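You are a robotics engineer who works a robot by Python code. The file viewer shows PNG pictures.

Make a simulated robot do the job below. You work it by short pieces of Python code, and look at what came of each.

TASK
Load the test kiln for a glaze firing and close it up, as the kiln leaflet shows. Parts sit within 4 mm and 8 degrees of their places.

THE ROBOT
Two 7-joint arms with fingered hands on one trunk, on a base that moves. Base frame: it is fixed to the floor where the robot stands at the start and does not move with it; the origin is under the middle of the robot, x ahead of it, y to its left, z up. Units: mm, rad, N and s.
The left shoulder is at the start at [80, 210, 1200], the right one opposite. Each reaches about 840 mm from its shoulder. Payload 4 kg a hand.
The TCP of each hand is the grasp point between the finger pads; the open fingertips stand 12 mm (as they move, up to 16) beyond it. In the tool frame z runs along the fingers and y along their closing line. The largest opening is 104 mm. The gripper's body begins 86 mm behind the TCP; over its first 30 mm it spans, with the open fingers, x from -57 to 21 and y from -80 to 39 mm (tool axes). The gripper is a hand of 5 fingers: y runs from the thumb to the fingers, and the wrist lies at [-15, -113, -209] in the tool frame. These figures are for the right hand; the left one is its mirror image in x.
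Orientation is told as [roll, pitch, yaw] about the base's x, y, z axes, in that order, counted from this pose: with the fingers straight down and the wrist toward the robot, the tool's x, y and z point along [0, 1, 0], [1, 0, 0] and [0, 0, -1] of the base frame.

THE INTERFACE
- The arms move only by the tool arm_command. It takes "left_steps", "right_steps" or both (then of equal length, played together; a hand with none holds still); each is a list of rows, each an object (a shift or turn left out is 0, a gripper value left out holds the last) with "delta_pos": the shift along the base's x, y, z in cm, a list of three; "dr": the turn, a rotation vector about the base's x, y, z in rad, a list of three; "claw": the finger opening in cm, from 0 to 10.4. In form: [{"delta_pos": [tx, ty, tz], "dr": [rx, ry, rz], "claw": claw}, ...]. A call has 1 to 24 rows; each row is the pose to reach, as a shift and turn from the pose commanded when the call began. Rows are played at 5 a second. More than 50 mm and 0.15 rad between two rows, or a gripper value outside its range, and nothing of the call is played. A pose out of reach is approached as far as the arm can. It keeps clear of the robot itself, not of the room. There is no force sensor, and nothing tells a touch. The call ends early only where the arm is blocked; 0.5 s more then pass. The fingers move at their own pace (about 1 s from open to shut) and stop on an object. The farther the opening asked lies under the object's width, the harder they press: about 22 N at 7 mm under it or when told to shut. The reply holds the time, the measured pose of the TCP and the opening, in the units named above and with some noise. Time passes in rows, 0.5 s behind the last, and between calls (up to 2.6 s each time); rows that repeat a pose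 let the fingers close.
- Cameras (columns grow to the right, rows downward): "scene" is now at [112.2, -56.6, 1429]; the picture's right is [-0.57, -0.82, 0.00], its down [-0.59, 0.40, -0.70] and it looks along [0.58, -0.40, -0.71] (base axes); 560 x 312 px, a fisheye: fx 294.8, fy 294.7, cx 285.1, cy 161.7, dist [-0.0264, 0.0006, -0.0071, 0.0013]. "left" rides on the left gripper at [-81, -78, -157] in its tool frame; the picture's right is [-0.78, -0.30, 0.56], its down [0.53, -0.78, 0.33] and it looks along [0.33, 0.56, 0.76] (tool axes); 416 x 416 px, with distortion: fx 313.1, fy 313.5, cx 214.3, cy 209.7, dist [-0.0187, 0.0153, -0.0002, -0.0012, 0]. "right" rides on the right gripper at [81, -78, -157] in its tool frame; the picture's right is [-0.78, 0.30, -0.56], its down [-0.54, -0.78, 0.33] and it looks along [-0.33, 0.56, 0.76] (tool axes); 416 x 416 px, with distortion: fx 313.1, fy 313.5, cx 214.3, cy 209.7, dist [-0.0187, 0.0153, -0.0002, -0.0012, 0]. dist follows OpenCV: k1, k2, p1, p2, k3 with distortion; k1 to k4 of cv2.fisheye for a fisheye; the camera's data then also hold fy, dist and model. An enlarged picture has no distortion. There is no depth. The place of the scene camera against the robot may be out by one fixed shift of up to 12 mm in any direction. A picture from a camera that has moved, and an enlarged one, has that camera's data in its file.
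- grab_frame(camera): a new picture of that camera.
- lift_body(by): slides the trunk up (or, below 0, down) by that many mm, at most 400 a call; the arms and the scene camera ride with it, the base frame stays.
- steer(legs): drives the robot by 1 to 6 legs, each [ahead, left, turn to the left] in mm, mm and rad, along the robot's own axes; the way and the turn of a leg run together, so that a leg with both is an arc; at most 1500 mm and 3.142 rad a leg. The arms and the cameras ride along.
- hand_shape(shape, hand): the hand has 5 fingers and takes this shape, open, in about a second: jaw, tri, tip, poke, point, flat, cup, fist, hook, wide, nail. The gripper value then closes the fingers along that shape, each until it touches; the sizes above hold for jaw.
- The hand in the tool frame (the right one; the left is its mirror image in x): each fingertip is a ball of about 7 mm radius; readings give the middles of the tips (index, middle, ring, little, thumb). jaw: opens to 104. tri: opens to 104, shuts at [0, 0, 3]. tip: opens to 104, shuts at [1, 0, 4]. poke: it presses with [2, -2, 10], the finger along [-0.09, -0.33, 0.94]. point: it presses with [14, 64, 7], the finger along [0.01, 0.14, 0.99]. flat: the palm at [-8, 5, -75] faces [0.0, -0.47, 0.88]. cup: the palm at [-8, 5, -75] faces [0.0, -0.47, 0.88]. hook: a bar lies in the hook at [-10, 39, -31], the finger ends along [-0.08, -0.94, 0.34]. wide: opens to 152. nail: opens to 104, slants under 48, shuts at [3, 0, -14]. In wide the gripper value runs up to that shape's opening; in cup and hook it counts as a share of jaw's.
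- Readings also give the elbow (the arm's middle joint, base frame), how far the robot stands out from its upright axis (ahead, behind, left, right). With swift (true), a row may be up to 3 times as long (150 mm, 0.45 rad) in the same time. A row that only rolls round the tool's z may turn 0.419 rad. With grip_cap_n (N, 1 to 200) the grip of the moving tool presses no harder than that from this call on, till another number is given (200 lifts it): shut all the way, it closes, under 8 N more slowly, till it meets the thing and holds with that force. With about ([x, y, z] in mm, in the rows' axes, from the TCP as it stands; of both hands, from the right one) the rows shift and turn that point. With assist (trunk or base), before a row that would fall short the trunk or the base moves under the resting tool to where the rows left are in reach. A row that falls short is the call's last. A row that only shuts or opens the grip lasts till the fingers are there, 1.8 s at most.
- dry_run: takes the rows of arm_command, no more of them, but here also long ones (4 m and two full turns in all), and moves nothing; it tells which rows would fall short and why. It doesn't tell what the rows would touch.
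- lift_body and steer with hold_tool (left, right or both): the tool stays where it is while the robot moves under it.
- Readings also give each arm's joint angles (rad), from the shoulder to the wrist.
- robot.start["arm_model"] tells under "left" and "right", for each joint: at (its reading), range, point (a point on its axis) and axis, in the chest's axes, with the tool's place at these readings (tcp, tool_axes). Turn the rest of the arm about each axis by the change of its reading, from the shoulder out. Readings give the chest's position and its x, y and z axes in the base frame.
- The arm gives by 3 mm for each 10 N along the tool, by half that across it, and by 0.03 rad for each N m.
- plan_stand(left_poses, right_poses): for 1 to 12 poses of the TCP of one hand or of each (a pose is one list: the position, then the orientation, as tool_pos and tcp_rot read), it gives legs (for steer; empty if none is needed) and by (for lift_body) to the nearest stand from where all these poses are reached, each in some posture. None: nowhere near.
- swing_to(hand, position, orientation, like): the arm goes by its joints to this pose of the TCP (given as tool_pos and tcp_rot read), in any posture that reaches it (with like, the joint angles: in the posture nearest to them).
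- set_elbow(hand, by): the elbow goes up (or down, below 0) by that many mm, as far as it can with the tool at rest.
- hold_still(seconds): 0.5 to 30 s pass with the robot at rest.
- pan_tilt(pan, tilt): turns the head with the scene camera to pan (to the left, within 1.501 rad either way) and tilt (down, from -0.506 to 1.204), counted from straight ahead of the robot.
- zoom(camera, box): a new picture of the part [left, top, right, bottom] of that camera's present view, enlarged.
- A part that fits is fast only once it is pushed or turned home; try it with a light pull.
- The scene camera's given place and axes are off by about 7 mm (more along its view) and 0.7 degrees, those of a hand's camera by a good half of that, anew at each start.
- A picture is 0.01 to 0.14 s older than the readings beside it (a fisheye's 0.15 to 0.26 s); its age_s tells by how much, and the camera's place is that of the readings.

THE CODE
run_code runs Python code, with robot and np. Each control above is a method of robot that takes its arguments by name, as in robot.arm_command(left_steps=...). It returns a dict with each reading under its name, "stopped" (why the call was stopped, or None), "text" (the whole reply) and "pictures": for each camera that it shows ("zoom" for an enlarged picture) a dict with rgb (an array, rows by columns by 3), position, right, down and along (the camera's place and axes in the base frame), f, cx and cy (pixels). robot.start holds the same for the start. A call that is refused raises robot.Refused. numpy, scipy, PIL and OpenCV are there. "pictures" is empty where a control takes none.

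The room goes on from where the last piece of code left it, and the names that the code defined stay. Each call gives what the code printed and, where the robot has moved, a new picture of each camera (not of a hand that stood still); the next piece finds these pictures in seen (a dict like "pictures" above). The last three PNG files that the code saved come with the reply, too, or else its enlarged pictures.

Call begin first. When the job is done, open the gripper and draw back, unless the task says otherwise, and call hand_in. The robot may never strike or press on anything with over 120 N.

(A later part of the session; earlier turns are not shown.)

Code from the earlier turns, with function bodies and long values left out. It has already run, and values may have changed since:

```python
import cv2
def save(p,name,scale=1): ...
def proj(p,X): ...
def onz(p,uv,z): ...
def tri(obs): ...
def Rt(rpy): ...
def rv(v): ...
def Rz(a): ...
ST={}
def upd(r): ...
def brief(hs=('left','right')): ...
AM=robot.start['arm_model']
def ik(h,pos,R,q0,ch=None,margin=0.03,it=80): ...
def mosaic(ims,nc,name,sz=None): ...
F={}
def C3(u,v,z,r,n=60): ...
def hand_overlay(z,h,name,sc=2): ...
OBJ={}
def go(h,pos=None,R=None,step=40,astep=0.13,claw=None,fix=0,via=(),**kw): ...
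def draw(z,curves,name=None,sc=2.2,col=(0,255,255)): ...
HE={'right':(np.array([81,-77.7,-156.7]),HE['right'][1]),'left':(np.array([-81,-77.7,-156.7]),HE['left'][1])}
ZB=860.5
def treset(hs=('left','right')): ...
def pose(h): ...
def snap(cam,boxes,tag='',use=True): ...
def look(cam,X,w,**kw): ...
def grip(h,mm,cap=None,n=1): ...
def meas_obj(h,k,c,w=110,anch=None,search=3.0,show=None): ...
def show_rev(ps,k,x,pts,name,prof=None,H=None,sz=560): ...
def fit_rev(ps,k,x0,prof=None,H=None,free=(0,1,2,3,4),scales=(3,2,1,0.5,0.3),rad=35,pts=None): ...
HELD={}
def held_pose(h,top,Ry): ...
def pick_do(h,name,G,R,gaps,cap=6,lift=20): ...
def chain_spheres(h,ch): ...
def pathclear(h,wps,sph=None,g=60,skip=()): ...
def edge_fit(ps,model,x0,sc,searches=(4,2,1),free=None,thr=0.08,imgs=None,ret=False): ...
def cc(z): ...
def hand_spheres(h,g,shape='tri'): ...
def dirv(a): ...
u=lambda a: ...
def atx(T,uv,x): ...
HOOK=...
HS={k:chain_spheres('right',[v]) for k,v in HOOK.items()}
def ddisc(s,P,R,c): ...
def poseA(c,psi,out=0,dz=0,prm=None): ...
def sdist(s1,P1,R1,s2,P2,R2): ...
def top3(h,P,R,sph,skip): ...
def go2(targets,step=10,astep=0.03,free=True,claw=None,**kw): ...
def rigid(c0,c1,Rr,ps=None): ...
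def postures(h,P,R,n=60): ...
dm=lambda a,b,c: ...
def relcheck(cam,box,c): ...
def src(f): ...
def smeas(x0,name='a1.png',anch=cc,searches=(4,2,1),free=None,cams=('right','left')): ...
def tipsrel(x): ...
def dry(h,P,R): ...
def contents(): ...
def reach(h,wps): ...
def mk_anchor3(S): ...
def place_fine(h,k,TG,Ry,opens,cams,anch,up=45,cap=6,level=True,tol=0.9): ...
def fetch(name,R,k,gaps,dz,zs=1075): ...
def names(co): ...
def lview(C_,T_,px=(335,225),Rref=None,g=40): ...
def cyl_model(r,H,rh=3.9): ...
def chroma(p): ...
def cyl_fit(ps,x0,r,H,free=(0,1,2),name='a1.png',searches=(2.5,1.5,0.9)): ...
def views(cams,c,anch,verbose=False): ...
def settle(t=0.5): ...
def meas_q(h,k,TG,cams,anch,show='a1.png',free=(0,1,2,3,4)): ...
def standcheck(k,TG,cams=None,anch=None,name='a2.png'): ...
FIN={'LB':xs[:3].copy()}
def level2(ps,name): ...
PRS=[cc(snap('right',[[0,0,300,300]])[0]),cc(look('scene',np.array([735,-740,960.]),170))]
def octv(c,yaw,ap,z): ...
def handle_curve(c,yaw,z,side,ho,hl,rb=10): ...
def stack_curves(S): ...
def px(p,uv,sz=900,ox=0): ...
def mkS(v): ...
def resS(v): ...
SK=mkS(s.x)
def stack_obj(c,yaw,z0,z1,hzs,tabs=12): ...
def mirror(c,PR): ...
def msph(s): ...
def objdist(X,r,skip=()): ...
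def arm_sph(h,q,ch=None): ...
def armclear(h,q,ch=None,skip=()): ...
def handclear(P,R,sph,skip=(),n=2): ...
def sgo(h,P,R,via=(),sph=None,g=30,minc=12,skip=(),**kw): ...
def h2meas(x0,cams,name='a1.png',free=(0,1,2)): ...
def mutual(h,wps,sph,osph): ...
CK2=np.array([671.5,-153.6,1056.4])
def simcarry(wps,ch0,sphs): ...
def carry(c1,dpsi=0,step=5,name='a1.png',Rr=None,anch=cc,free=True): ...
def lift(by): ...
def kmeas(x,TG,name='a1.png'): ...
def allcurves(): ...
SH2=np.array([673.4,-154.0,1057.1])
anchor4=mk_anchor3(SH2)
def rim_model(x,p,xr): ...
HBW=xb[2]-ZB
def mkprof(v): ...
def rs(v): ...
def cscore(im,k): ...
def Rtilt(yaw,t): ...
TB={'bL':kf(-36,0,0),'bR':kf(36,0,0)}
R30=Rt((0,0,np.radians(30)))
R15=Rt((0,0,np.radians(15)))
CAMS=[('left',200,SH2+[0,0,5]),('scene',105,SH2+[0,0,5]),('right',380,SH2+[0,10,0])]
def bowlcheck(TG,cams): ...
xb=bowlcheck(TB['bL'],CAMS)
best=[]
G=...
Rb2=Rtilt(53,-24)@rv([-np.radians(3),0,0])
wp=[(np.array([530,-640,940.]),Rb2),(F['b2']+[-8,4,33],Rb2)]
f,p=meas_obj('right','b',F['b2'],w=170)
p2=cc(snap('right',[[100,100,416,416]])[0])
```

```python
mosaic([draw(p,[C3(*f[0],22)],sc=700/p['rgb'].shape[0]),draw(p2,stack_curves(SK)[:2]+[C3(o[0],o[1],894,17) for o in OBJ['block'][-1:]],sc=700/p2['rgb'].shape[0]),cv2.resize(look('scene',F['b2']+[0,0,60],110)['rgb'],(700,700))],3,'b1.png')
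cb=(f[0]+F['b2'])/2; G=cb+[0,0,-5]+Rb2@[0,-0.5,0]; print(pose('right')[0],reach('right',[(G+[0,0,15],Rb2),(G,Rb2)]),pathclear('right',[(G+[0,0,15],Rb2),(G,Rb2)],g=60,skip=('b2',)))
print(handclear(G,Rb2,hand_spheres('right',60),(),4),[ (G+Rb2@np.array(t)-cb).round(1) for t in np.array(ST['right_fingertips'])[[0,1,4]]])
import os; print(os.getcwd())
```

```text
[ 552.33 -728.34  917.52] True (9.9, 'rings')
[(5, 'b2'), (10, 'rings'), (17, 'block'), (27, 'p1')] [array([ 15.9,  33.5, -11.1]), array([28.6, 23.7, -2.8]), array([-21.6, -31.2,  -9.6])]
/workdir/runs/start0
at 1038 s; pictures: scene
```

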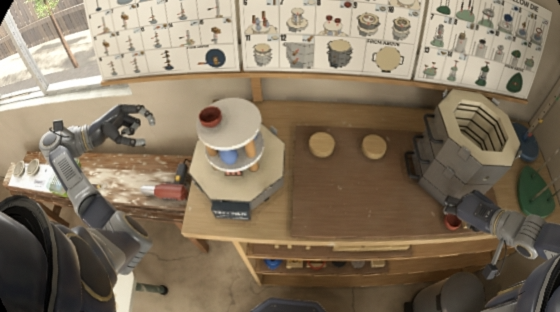

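View /workdir/runs/start0/b1.png

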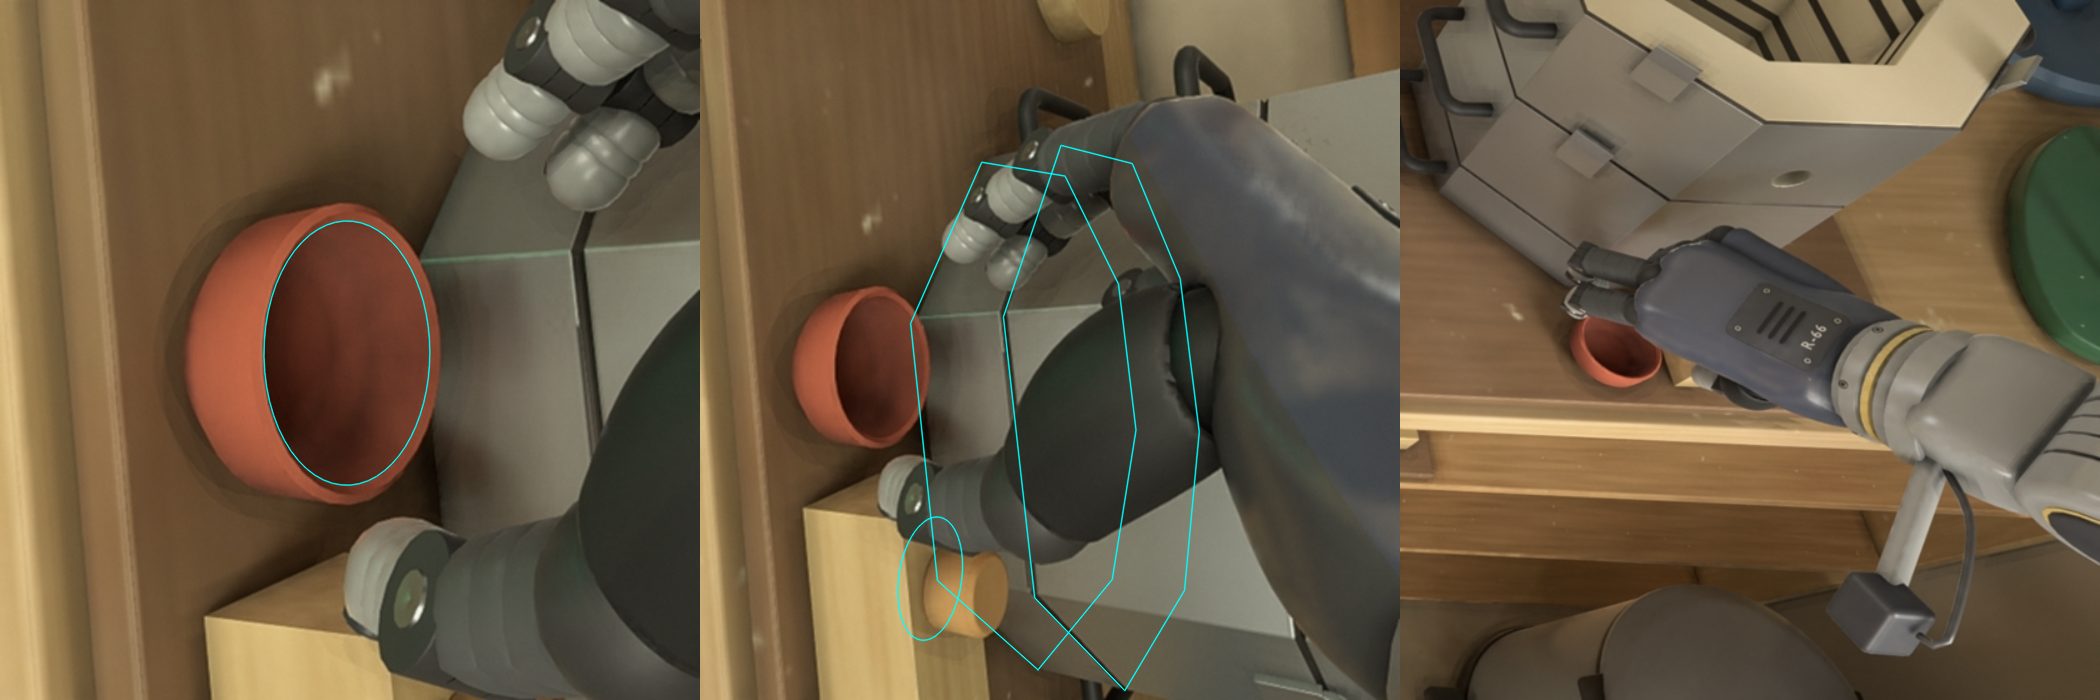

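```python
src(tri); 
a=onz(p,px(p,(205,618),700),ZB); b=onz(p,px(p,(345,552),700),ZB); print('bottom corners',a,b)
print('scene bottom front-left',onz(PRS[4],px(PRS[4],(1273,866),900,900),ZB),'bottom front-right',onz(PRS[4],px(PRS[4],(1505,876),900,900),ZB))
for z in(888,892,896,900): print(z,onz(p,px(p,(390,637),700),z),onz(PRS[4],px(PRS[4],(1317,845),900,900),z),onz(PRS[4],px(PRS[4],(1563,850),900,900),z),onz(PRS[4],px(PRS[4],(1293,768),900,900),z))
save(cv2.resize(PRS[4]['rgb'][440:560,190:430],None,fx=7,fy=7,interpolation=cv2.INTER_CUBIC),'a1.png')
```

```text
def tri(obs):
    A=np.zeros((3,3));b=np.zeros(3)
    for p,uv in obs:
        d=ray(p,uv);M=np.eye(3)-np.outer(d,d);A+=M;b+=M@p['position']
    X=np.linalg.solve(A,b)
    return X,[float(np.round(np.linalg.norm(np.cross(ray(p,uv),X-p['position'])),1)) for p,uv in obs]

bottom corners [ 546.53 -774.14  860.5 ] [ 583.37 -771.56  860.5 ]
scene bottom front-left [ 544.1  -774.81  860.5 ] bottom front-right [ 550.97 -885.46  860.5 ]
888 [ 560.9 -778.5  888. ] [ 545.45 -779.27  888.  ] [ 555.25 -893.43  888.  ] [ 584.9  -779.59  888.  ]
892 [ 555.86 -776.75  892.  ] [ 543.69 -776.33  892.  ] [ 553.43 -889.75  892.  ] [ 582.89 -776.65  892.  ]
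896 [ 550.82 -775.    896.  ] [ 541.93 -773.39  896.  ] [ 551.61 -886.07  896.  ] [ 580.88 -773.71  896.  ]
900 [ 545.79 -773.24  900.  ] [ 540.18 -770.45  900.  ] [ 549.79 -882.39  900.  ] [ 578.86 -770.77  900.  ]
at 1038 s; pictures: a1.png
```

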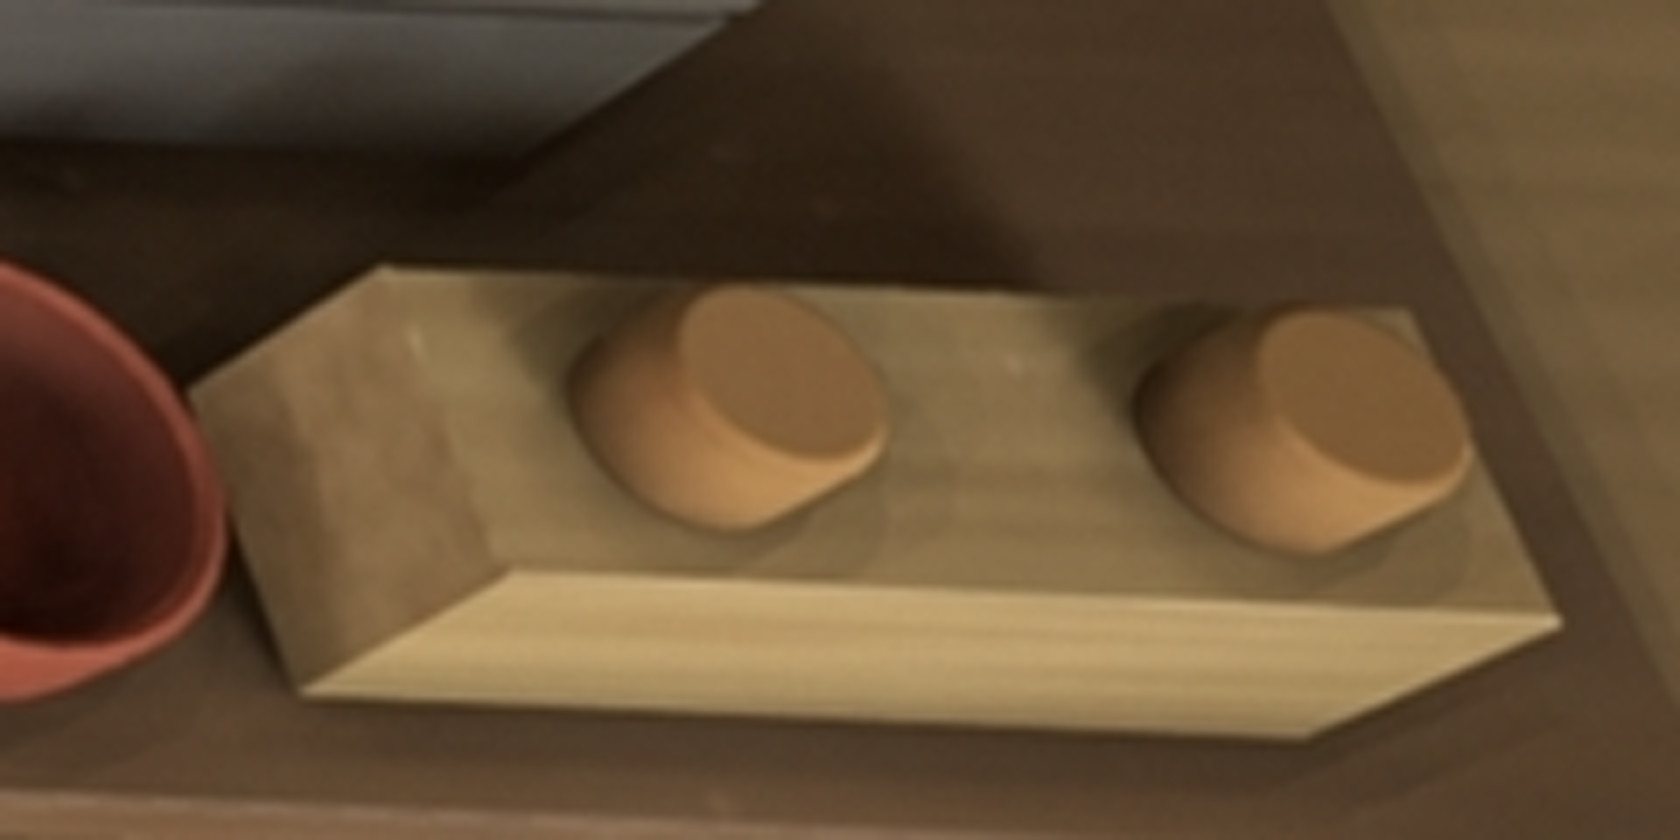

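```python
c0_=np.array([545.3,-774.4,0]); ex=dirv(0.066); ey=dirv(0.066-np.pi/2)
OBJ['block']=[tuple((c0_+ex*a+ey*b)[:2])+(3.2,ZB,897) for a in np.linspace(2.5,35.5,9) for b in np.linspace(2.5,109.5,26)]
best=[]
for yaw in(42,45,48,51,54):
    for tl in(-21,-24):
        for pit in(2,4):
            R_=Rtilt(yaw,tl)@rv([-np.radians(pit),0,0]); G=cb+[0,0,-5]+R_@[0,-0.5,0]; cl=min(handclear(G+[0,0,dz],R_,hand_spheres('right',59),('b2',),1)[0] for dz in(0,8,15,22,30)); best.append((cl,yaw,tl,pit))
print(sorted(best,reverse=True)[:8])
```

```text
[((9, 'rings'), 45, -24, 4), ((9, 'rings'), 45, -24, 2), ((8, 'rings'), 45, -21, 4), ((8, 'block'), 48, -21, 4), ((8, 'block'), 48, -24, 4), ((8, 'block'), 48, -24, 2), ((7, 'rings'), 48, -21, 2), ((7, 'rings'), 45, -21, 2)]
at 1038 s; pictures: none, as the robot has not moved
```

```python
Rb2=Rtilt(46,-23)@rv([-np.radians(3),0,0]); G=cb+[0,0,-5.5]+Rb2@[0,-0.5,0]
sgo('right',G+[-3,1,30],Rb2,g=59,minc=6,step=6,astep=0.04,fix=1,claw=59); settle()
f,p=meas_obj('right','b',cb,w=170); print(f[0]-cb); cb=(cb+f[0])/2; G=cb+[0,0,-5.5]+Rb2@[0,-0.5,0]
assert reach('right',[(G+[0,0,18],Rb2),(G,Rb2)])
pick_do('right','b2',G,Rb2,[53,47,42],lift=15)
HELD['right']=dict(top=Rb2.T@(cb-G),ax=Rb2.T@np.array([0,0,1.])); settle()
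P,R=pose('right'); ps=[cc(look('right',P,200)),cc(look('scene',P,60))]; x,fr,pts=fit_rev(ps,'b',np.r_[P+R@HELD['right']['top'],0,0]); print(x[:3]-cb,np.degrees(x[3:]),fr); show_rev(ps,'b',x,pts,'a1.png'); brief(('right',))
```

```text
right path (12.2, 'rings') arm (61, 'cabinet') elbow [242.1, -845.0, 1334.1]
[ 0.89 -0.02  0.  ]
53 gap 52.7 [[9.7, 33.7, 3.7], [-8.5, 33.6, 4.3], [-0.2, -33.6, 2.7]]
47 gap 47.4 [[9.5, 31.3, 3.9], [-9.0, 30.5, 4.2], [-0.2, -30.7, 3.2]]
42 gap 41.8 [[9.1, 29.1, 3.0], [-8.9, 29.6, 4.2], [0.4, -29.1, 3.1]]
gap 43.4
[-0.41  0.31 15.  ] [-0.94 -2.92] 0.5417789757412399
right [561.7, -732.6, 892.6] [-0.407, -0.041, 0.822] gap 43.5 q [1.538, 1.497, -2.485, 1.658, 0.794, 0.129, -0.115] elb [247.9, -843.4, 1318.3]
t 1047.5 base [171.9, -332.8, -0.004] chest [172.6, -333.5, 1324.6] stopped None
at 1048 s; pictures: scene, right, a1.png
```

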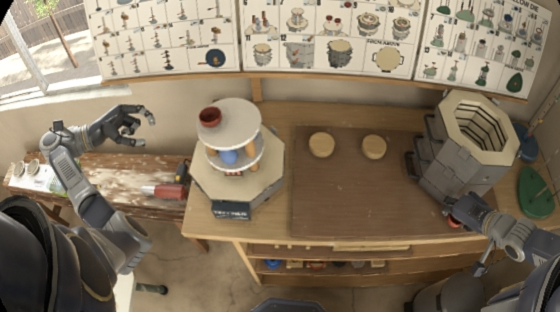

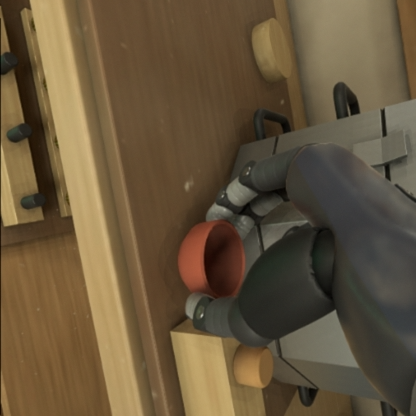

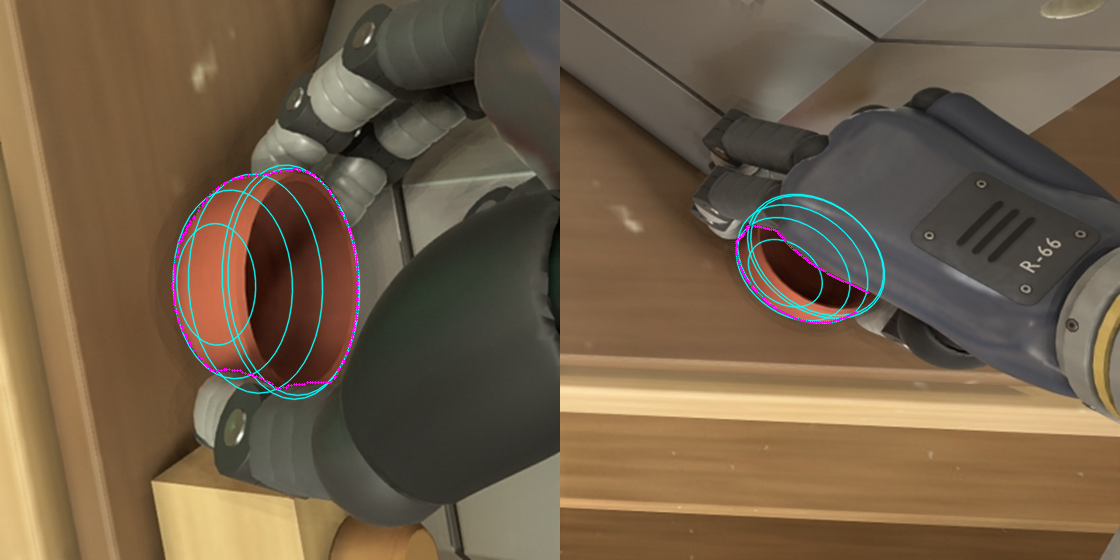

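```python
P,R=pose('right'); SP=np.array([600,-520,ZB+HBW])
sgo('right',np.r_[SP[:2],P[2]+5],R,via=[(P+[-8,25,5],R,6),(np.array([548,-650,P[2]+5]),R,12)],g=43,minc=6,step=15,astep=0.05); settle()
P,R=pose('right'); ps=[cc(look('right',P,200)),cc(look('scene',P,60))]
def rim_model5(x,p,xr):
    a=np.linspace(0,2*np.pi,72,endpoint=False); Rr=rv([x[3],x[4],0]); O=np.c_[np.cos(a),np.sin(a),0*a]@Rr.T
    return O*22+x[:3],np.c_[-np.sin(a),np.cos(a),0*a]@Rr.T,O,np.full(len(a),1)
x,info=edge_fit(ps,rim_model5,np.r_[P+R@HELD['right']['top'],0,0],[1,1,1,.04,.04],(4,2,1)); print(x[:3]-SP,np.degrees(x[3:]),info)
mosaic([draw(p,[rim_model5(x,p,x)[0]],sc=700/p['rgb'].shape[0]) for p in ps],2,'a1.png'); brief(('right',))
```

```text
right path (10.0, 'rings') arm (149, 'rings') elbow [234.4, -753.8, 1111.2]
[-1.48 -0.88 19.33] [-0.28 -0.97] (72, 89, [69, 20])
right [600.6, -521.1, 896.1] [-0.407, -0.043, 0.822] gap 42.3 q [1.566, 0.749, -2.159, 1.892, 0.284, -0.705, -0.133] elb [234.4, -753.8, 1111.2]
t 1052.5 base [171.9, -332.8, -0.004] chest [173.0, -332.1, 1323.5] stopped None
at 1052 s; pictures: scene, right, a1.png
```

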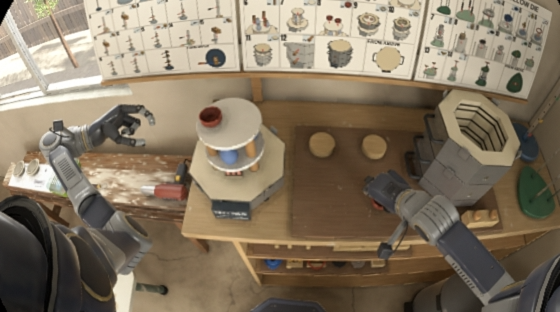

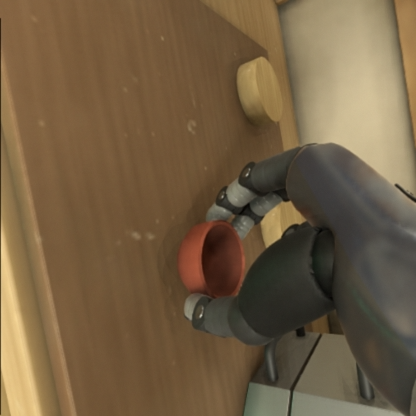

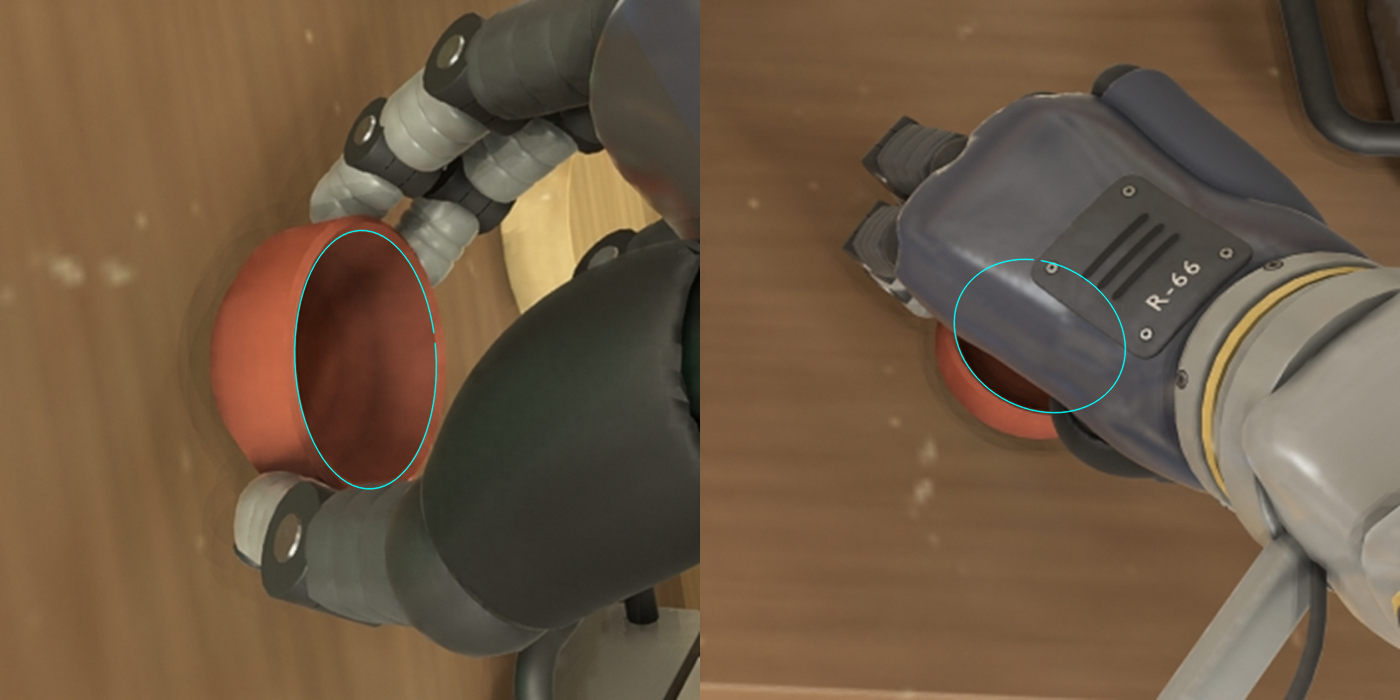

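```python
P,R=pose('right'); go('right',P-[0,0,15],R,step=5,free=False); go('right',P-[0,0,19.3],R,step=1.5,free=False)
for g in(51,60): grip('right',g,6,n=2)
go('right',P+[0,0,15],R,step=7); F['b2']=np.r_[x[:2],ZB+HBW]; OBJ['b2']=[(x[0],x[1],25.3,ZB,ZB+HBW)]
sgo('right',F['b2']+[0,0,35],R30,g=61,minc=8,step=10,astep=0.07,fix=1,claw=61); settle()
f,p=meas_obj('right','b',F['b2'],w=150,show='a1.png'); print(f[0]-F['b2'],f[1:]); assert f[3]>0.7
G=f[0]+[0,0,-4]+R30@[0,-0.5,0]
pick_do('right','b2',G,R30,[52,46,42],lift=20); HELD['right']=dict(top=np.array([0,0.5,-4.]),ax=np.array([0,0,-1.])); brief(('right',))
```

```text
right path (19.5, 'b2') arm (105, 'rings') elbow [257.3, -751.1, 1113.0]
[ 3.55 -0.07  0.  ] (np.float64(21.893836947995485), 0.05789907656532812, 0.9861111111111112, 0.17634464413998296)
52 gap 50.9 [[9.6, 32.6, 3.9], [-8.1, 32.8, 3.8], [0.3, -34.0, 2.0]]
46 gap 46.4 [[8.7, 29.7, 4.0], [-9.1, 30.0, 4.1], [0.0, -31.0, 2.0]]
42 gap 42.1 [[9.2, 28.8, 4.0], [-7.9, 27.8, 4.3], [0.6, -29.1, 3.0]]
gap 42.2
right [602.8, -522.0, 899.8] [-0.003, -0.001, 0.524] gap 42.2 q [1.457, 0.737, -1.899, 1.805, 0.695, -0.885, -0.017] elb [255.3, -749.0, 1106.4]
t 1067.1 base [171.9, -332.8, -0.004] chest [173.0, -332.2, 1323.5] stopped None
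at 1067 s; pictures: scene, right, a1.png
```

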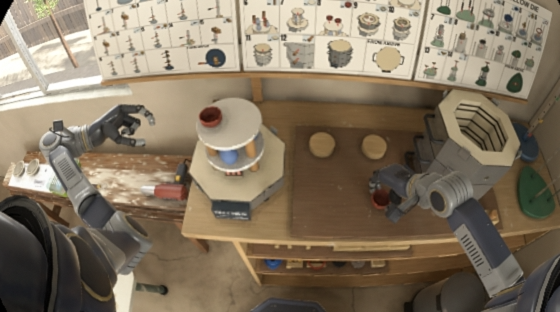

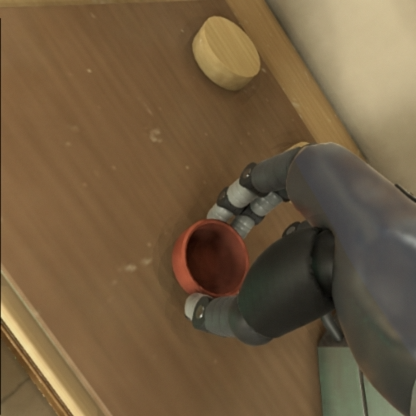

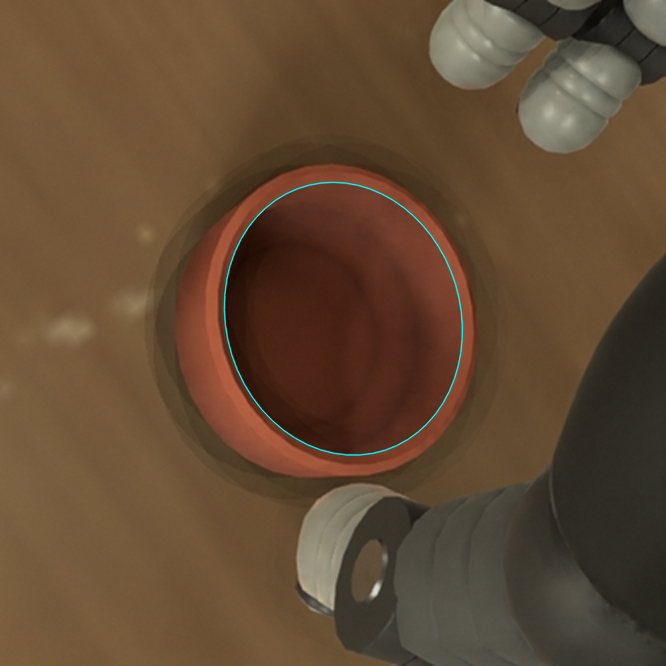

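```python
R8=Rt((0,0,np.radians(8))); lview([470,100,1200],CK2+[0,-10,0],px=(325,225))
Pp,Rpp=held_pose('right',TB['bR']+[0,0,8],R8)
sgo('right',Pp+[0,0,25],Rpp,via=[(np.array([610,-470,1000.]),R30),(np.array([645,-340,1112.]),R15)],g=43,minc=12,step=22,astep=0.06,fix=1)
sgo('right',Pp,Rpp,g=43,minc=5,step=8)
CAMS=[('left',200,SH2+[0,0,5]),('scene',105,SH2+[0,0,5]),('right',400,SH2+[0,-10,0])]
x,d,fr=meas_q('right','b',TB['bR'],CAMS,anchor4); print(HELD['right']); brief()
```

```text
view [ 586.65    8.82 1076.58] True (94.3, 'H2')
right path (40.5, 'H2') arm (180, 'rings') elbow [525.0, -501.2, 1218.0]
right path (15.5, 'H2') arm (172, 'rings') elbow [522.8, -507.0, 1202.0]
  foot off [-0.07  0.55  5.4 ] tilt [-1.62 -0.4 ] 0.55
{'top': array([ 1.75,  0.46, -2.29]), 'ax': array([ 0.03, -0.  , -1.  ])}
left [588.7, 10.8, 1078.1] [-1.088, -0.227, 0.086] gap 40.5 q [0.777, 0.356, 0.318, 1.501, 1.299, -1.876, -0.272] elb [314.9, -66.2, 1039.3]
right [673.0, -190.5, 1082.9] [-0.002, 0.002, 0.136] gap 41.9 q [-0.201, 1.18, -1.154, 1.33, 0.468, -1.6, 1.143] elb [522.8, -507.0, 1202.0]
t 1076.2 base [171.9, -332.8, -0.004] chest [172.4, -331.2, 1324.8] stopped None
at 1076 s; pictures: scene, right, left, a1.png
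```

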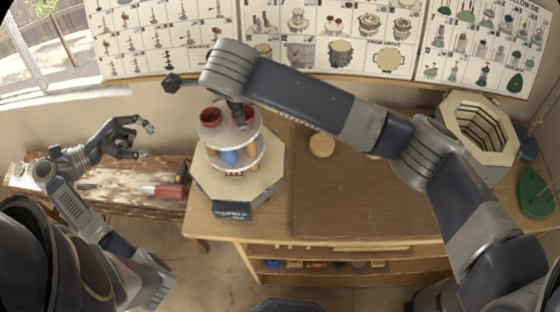

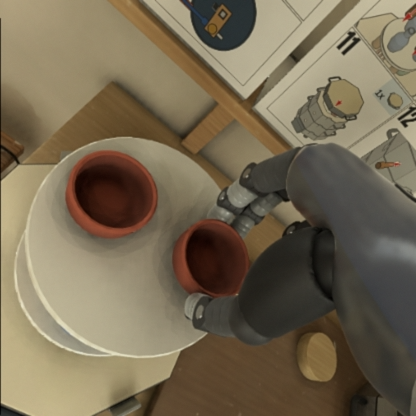

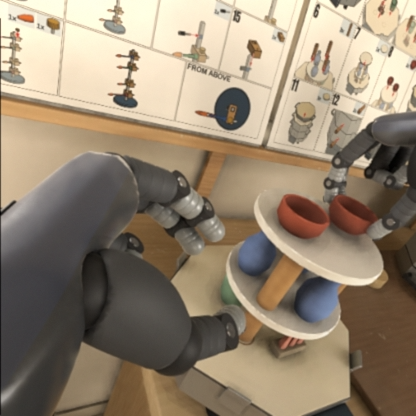

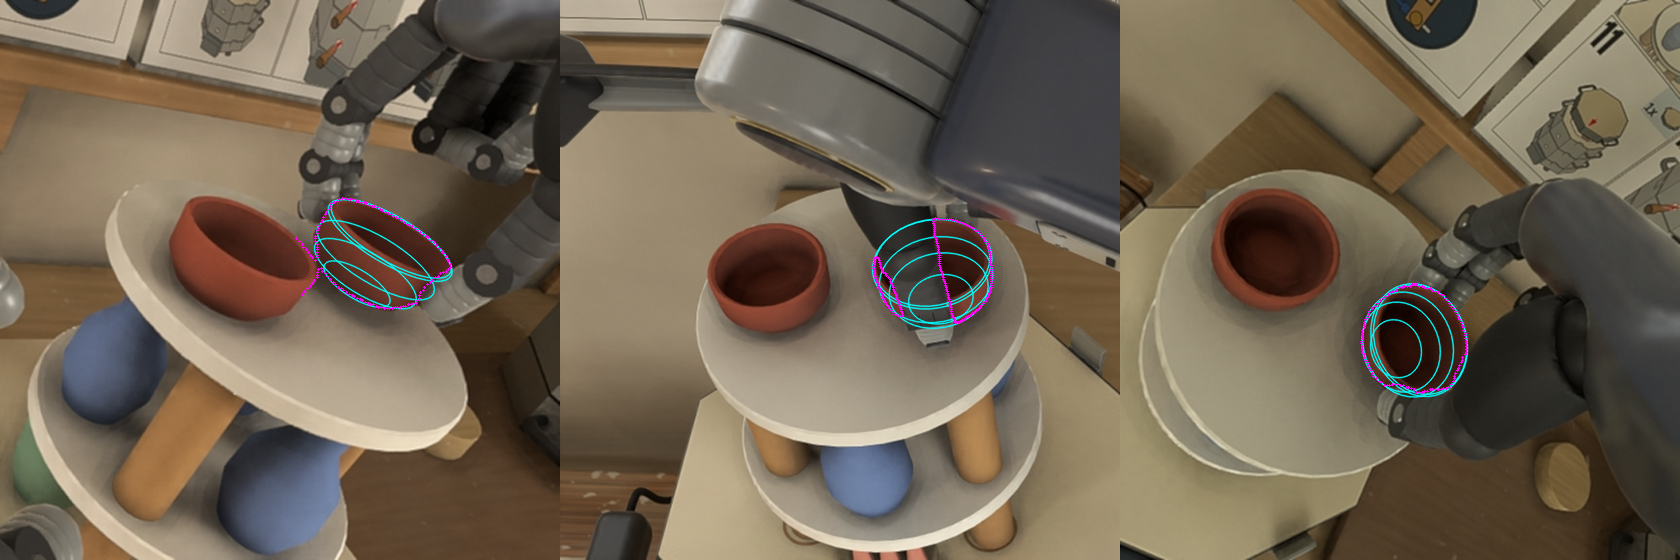

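```python
place_fine('right','b',TB['bR']+[0.1,0.1,0],R8,[51,59],CAMS,anchor4,up=45,tol=0.9,level=False)
xs=standcheck('b',TB['bR'],anch=anchor4); xb=bowlcheck(TB['bR'],CAMS); OBJ['bR']=[(xb[0],xb[1],25.3,SH2[2],SH2[2]+HBW)]; FIN['bR']=xb[:3].copy()
xb=bowlcheck(TB['bL'],CAMS)
```

```text
foot off [-0.03  0.33  5.33] tilt [-2.07 -0.76] 0.5
  foot off [0.67 0.76 1.98] tilt [-1.34 -0.57] 0.55
  foot off [ 0.46 -0.42  1.42] tilt [-1.27 -0.7 ] 0.56
  foot off [ 0.98 -1.14 -0.22] tilt [-0.58 -0.34] 0.52
  foot off [-0.66 -0.28  1.82] tilt [-1.36 -0.44] 0.58
  foot off [-0.6  -0.12 -0.27] tilt [-0.89 -0.2 ] 0.51
open 58.7
stands off by [-1.18  0.64  0.3 ] inl 0.63
rim off [-0.5   0.73 -0.51] (160, 185, [60, 58, 67])
rim off [-0.51  0.33 -0.29] (166, 191, [49, 72, 70])
at 1088 s; pictures: scene, right, a1.png, a2.png
```

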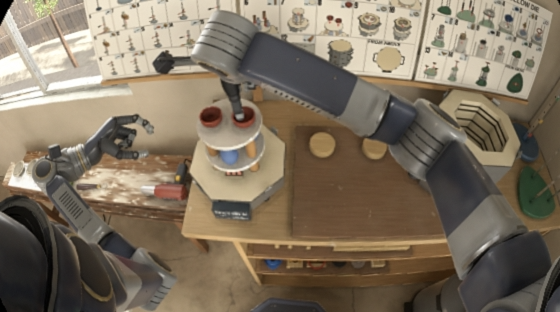

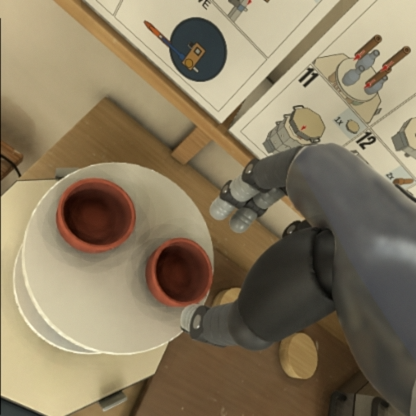

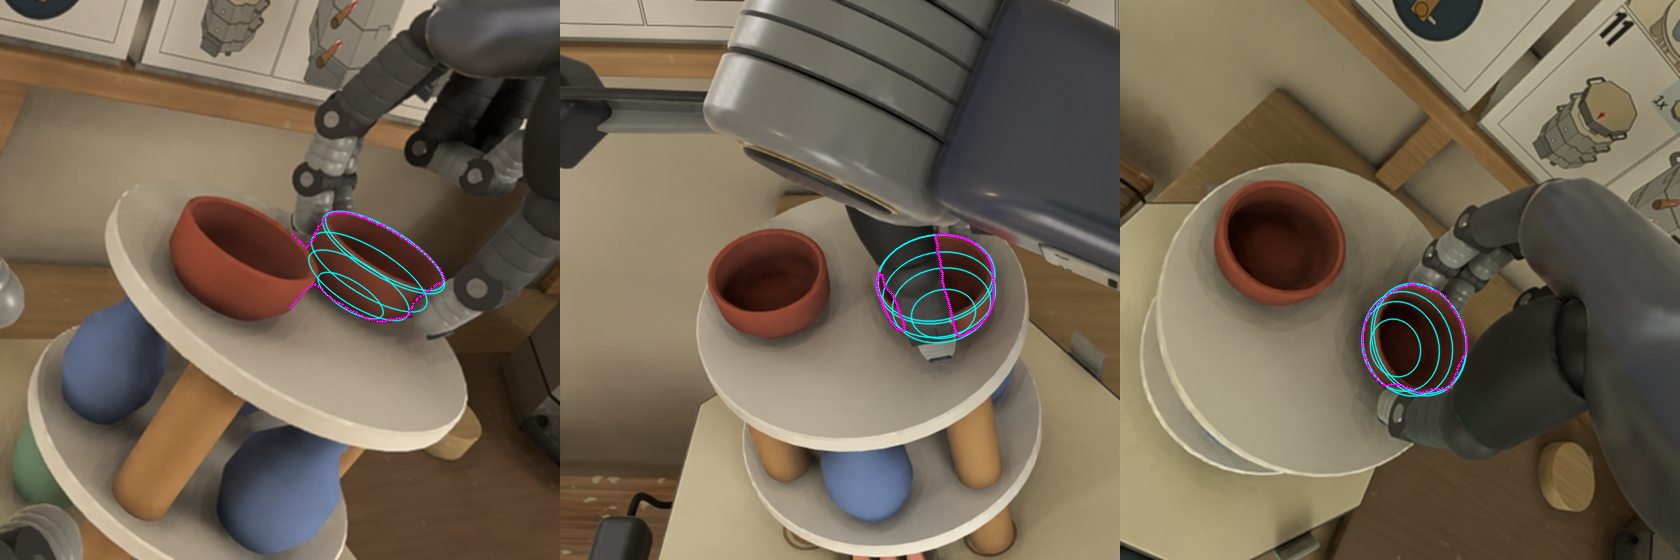

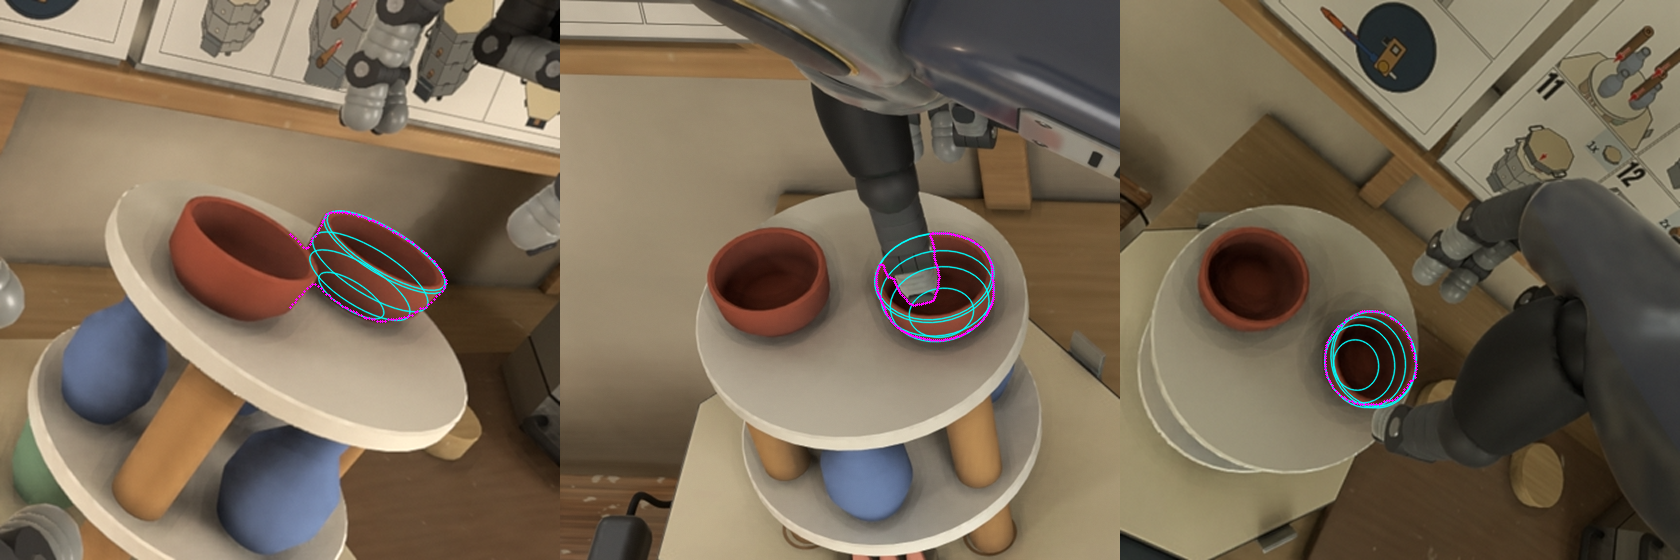

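```python
print(HOOK); print({k:np.array(v).round(1).tolist() for k,v in HS.items()} if isinstance(HS,dict) else HS); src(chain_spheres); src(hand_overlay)
sgo('right',np.array([600,-400,1080.]),R30,via=[(np.array([645,-320,1125.]),R15)],g=60,minc=15,step=25,astep=0.07)
upd(robot.hand_shape(shape='hook',hand='right'))
for g in (104,85,70,55,40,25):
    grip('right',g,200,n=2); print(g,ST['right_finger_gap'],ST['right_fingertips'])
grip('right',104,n=2);
```

```text
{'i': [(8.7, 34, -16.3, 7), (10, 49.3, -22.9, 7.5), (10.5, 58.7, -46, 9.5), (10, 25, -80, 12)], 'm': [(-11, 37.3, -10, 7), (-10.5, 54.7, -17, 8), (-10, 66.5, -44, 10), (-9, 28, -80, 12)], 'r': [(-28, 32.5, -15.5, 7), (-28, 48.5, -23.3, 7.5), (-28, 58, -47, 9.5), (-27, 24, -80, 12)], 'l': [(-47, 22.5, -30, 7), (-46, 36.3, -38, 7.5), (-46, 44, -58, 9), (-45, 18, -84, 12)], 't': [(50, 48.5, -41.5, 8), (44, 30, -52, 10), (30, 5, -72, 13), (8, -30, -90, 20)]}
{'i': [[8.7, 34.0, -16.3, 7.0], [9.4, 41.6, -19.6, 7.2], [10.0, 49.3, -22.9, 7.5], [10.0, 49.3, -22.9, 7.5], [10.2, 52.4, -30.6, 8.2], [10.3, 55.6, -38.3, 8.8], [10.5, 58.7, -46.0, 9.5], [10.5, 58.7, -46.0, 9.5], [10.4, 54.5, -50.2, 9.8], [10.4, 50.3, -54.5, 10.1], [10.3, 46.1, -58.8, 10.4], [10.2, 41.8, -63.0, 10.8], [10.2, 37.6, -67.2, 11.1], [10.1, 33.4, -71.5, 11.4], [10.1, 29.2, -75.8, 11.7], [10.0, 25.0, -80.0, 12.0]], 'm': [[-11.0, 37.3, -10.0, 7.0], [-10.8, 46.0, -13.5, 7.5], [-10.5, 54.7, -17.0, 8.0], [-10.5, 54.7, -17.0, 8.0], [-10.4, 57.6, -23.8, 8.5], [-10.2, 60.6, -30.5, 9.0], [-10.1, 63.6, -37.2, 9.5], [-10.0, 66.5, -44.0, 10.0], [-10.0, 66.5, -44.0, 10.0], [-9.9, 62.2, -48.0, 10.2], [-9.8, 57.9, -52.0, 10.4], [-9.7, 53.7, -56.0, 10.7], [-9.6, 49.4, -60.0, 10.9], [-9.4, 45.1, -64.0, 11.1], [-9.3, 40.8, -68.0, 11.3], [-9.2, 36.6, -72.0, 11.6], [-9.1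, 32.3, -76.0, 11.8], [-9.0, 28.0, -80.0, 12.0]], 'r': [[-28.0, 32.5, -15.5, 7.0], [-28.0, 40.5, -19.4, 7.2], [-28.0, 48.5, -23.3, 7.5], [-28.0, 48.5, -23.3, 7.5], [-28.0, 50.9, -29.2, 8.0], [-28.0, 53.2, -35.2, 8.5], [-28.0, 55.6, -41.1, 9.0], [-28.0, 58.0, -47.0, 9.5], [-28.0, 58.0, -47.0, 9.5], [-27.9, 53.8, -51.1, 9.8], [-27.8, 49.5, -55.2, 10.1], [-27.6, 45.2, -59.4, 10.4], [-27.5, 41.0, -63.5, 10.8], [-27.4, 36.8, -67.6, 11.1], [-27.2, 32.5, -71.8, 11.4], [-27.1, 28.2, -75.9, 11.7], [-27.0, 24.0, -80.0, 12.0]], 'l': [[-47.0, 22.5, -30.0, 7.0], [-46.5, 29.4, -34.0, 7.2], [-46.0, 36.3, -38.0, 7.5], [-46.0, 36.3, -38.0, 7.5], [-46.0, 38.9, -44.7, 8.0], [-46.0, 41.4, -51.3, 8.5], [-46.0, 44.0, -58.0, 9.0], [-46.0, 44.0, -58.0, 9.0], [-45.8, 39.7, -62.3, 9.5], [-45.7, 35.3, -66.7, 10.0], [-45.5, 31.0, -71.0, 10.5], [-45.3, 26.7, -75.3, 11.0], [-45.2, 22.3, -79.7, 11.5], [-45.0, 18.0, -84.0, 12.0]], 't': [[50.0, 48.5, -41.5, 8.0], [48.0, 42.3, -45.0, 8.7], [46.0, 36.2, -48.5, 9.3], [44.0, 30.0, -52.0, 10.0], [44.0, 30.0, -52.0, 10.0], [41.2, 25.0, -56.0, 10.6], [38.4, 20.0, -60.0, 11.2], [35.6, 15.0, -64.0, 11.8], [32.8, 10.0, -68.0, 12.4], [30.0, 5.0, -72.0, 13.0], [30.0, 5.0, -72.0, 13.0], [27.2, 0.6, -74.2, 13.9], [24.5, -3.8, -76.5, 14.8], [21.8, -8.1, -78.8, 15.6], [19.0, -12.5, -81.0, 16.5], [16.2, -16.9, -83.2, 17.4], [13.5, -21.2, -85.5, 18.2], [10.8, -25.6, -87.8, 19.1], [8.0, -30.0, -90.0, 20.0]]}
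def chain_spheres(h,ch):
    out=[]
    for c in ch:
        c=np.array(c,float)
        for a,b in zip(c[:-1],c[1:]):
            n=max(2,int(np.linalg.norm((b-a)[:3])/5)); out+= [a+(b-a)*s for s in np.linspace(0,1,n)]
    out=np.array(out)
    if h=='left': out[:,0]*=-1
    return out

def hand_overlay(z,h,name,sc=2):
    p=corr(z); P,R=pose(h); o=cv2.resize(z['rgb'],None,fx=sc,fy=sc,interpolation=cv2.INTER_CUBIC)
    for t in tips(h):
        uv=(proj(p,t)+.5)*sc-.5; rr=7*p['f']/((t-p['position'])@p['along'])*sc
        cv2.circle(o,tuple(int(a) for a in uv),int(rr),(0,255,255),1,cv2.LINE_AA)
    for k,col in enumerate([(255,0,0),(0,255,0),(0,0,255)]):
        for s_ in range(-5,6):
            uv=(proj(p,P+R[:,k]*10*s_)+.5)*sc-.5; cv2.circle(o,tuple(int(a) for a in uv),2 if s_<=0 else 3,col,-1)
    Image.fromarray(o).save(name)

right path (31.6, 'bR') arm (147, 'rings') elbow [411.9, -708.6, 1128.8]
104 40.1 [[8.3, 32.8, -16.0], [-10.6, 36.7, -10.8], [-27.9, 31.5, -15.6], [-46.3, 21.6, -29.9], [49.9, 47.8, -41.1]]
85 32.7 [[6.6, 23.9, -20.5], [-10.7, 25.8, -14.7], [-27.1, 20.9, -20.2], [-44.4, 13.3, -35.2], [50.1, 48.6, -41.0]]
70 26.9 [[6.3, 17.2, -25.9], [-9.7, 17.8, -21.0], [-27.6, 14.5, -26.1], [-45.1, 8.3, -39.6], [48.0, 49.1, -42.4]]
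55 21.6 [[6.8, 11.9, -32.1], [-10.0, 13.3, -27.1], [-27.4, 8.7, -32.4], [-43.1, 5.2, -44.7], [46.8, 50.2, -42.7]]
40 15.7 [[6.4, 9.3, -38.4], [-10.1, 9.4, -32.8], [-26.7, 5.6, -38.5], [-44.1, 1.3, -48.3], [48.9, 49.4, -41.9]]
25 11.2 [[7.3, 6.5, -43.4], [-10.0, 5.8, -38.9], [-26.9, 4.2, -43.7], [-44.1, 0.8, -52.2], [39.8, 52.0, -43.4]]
at 1100 s; pictures: scene, right
```

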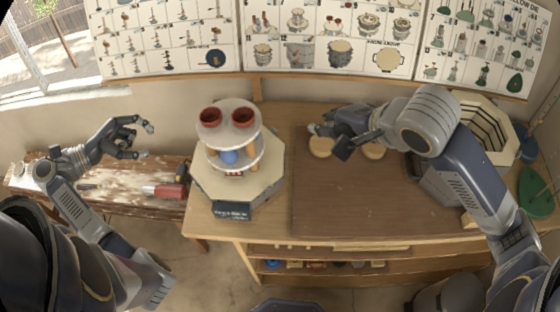

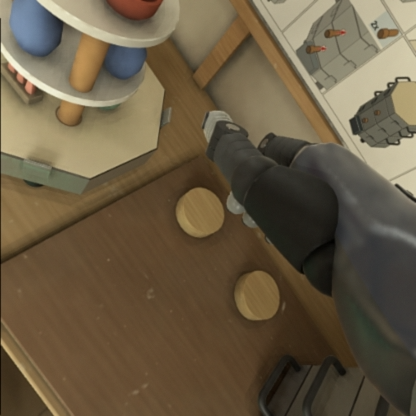

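```python
upd(robot.hand_shape(shape='tri',hand='right'))
for g in (20,14,8,3,0):
    grip('right',g,200,n=2); print(g,ST['right_finger_gap'],np.array(ST['right_fingertips'])[[0,1,4]].tolist())
grip('right',18,n=2)
BARL=np.array([0,0.7,-7.3]); HO=149.4
def ringpose(h,c,yaw,zbar,T=28,up=0,out=0,bar=None):
    sd=1 if h=='left' else -1; o=dirv(yaw+sd*np.pi/2); R=Rt((0,0,yaw+sd*np.pi/2))@rv([np.radians(T),0,0])
    B=np.r_[c[0],c[1],zbar]+o*(HO+out); return B-R@(BARL if bar is None else bar)-R[:,2]*up,R
for h in('left','right'):
    P,R=ringpose(h,SK['c'],SK['yaw'],SK['hz'][2]); print(h,P,R[:,2],'wrist',P+R@[15 if h=='left' else -15,-113,-209],'cam',P+R@HE[h][0])
def allpost(h,P,R,ch,n=25):
    rg=np.array(AM[h]['range']); rs_=np.random.RandomState(1); out=[]
    for i in range(n):
        q,e=ik(h,P,R,rg[:,0]+(rg[:,1]-rg[:,0])*rs_.uniform(.1,.9,7),ch)
        if e<1: out.append((round(float(np.min(np.minimum(q-rg[:,0],rg[:,1]-q))),2),q))
    return sorted(out,key=lambda a:-a[0])
KC3=np.array([671.4,-153.3])
for bx,by,hd,cz in((172,-333,0,1350),(195,-420,0,1350),(195,-450,-5,1350),(195,-450,0,1350)):
    ch=(np.array([bx,by,cz],float),Rz(np.radians(hd))); s=''
    for nm,c_,z_ in(('stack',SK['c'],1042),('lid',SK['c'],882),('kilnhi',KC3,1155),('kilnlo',KC3,975)):
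        for h in('left','right'):
            P,R=ringpose(h,c_,SK['yaw'],z_); sh=ch[0]+ch[1]@[77,208 if h=='left' else -208,0]; s+=' %s%s %d'%(nm,h[0],np.linalg.norm(P+R@[15 if h=='left' else -15,-113,-209]-sh))
    print(bx,by,hd,s)
```

```text
20 17.1 [[8.4, 16.9, 3.9], [-9.2, 17.4, 3.7], [0.5, -17.1, 3.3]]
14 13.7 [[8.6, 8.7, 2.1], [-9.9, 8.3, 1.6], [1.0, -2.1, -0.9]]
8 6.9 [[9.4, 9.5, 4.0], [-8.8, 9.3, 4.2], [-0.5, -10.0, 2.6]]
3 5.9 [[8.1, 6.8, 3.2], [-9.3, 4.7, 1.3], [1.0, -0.8, 0.1]]
0 0.0 [[7.1, 5.1, 4.1], [-11.0, 2.4, 2.1], [-0.9, 0.9, 0.5]]
left [ 720.84 -615.54 1036.34] [ 0.03 -0.47 -0.88] wrist [ 705.98 -618.21 1273.93] cam [ 801.31 -605.09 1211.18]
right [ 740.57 -905.58 1036.34] [-0.03  0.47 -0.88] wrist [ 725.5  -904.95 1273.93] cam [ 821.72 -905.03 1211.18]
172 -333 0  stackl 676 stackr 604 lidl 712 lidr 644 kilnhil 415 kilnhir 484 kilnlol 437 kilnlor 503
195 -420 0  stackl 599 stackr 536 lidl 639 lidr 581 kilnhil 426 kilnhir 515 kilnlol 448 kilnlor 533
195 -450 -5  stackl 561 stackr 535 lidl 604 lidr 580 kilnhil 430 kilnhir 552 kilnlol 452 kilnlor 570
195 -450 0  stackl 579 stackr 522 lidl 621 lidr 567 kilnhil 441 kilnhir 535 kilnlol 462 kilnlor 553
at 1109 s; pictures: scene, right
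```

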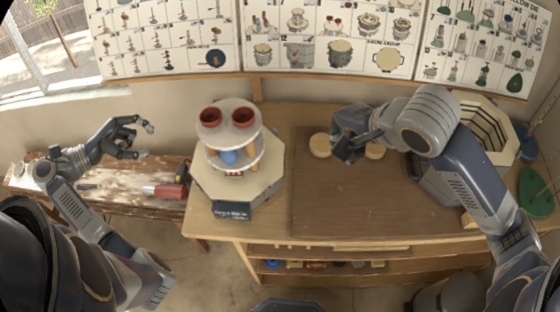

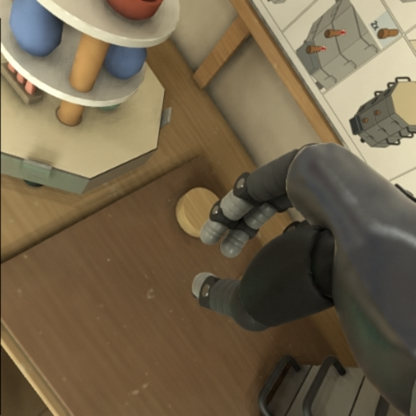

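```python
ims=[]
sgo('right',np.array([640,-380,1090.]),R30,g=18,minc=15,step=25)
for pan,tilt in((-0.6,1.2),(-1.3,1.2),(-1.5,0.7)):
    upd(robot.pan_tilt(pan=pan,tilt=tilt)); settle(); ims.append(cc(dict(robot.grab_frame(camera='scene')['pictures']['scene'],cam='scene')))
def floorgrid(p,sc):
    o=cv2.resize(p['rgb'],None,fx=sc,fy=sc,interpolation=cv2.INTER_CUBIC)
    for x_ in range(-200,701,100):
        for y_ in range(-1100,-199,100):
            X=np.array([x_,y_,0.])
            if (X-p['position'])@p['along']>200:
                u=(proj(p,X)+.5)*sc; cv2.circle(o,(int(u[0]),int(u[1])),2,(0,255,255),-1)
                if x_%200==0 and y_%200==0: cv2.putText(o,'%d,%d'%(x_/100,y_/100),(int(u[0])+3,int(u[1])),0,0.45,(255,255,0),1)
    return o
save(floorgrid(ims[0],3),'a1.png'); save(floorgrid(ims[1],3),'a2.png'); save(floorgrid(ims[2],2.5),'a3.png'); print(ST['stands out'],robot.start['stands out'])
```

```text
note right reading off by [-0.3 -0.8 -3.7] [-3.46 -2.    1.4 ]
right path (132.5, 'H2') arm (122, 'rings') elbow [448.2, -692.2, 1154.1]
[527.0, 270.0, 580.0, 434.0] [613.0, 270.0, 287.0, 561.0]
at 1116 s; pictures: scene, right, a1.png, a2.png, a3.png
```

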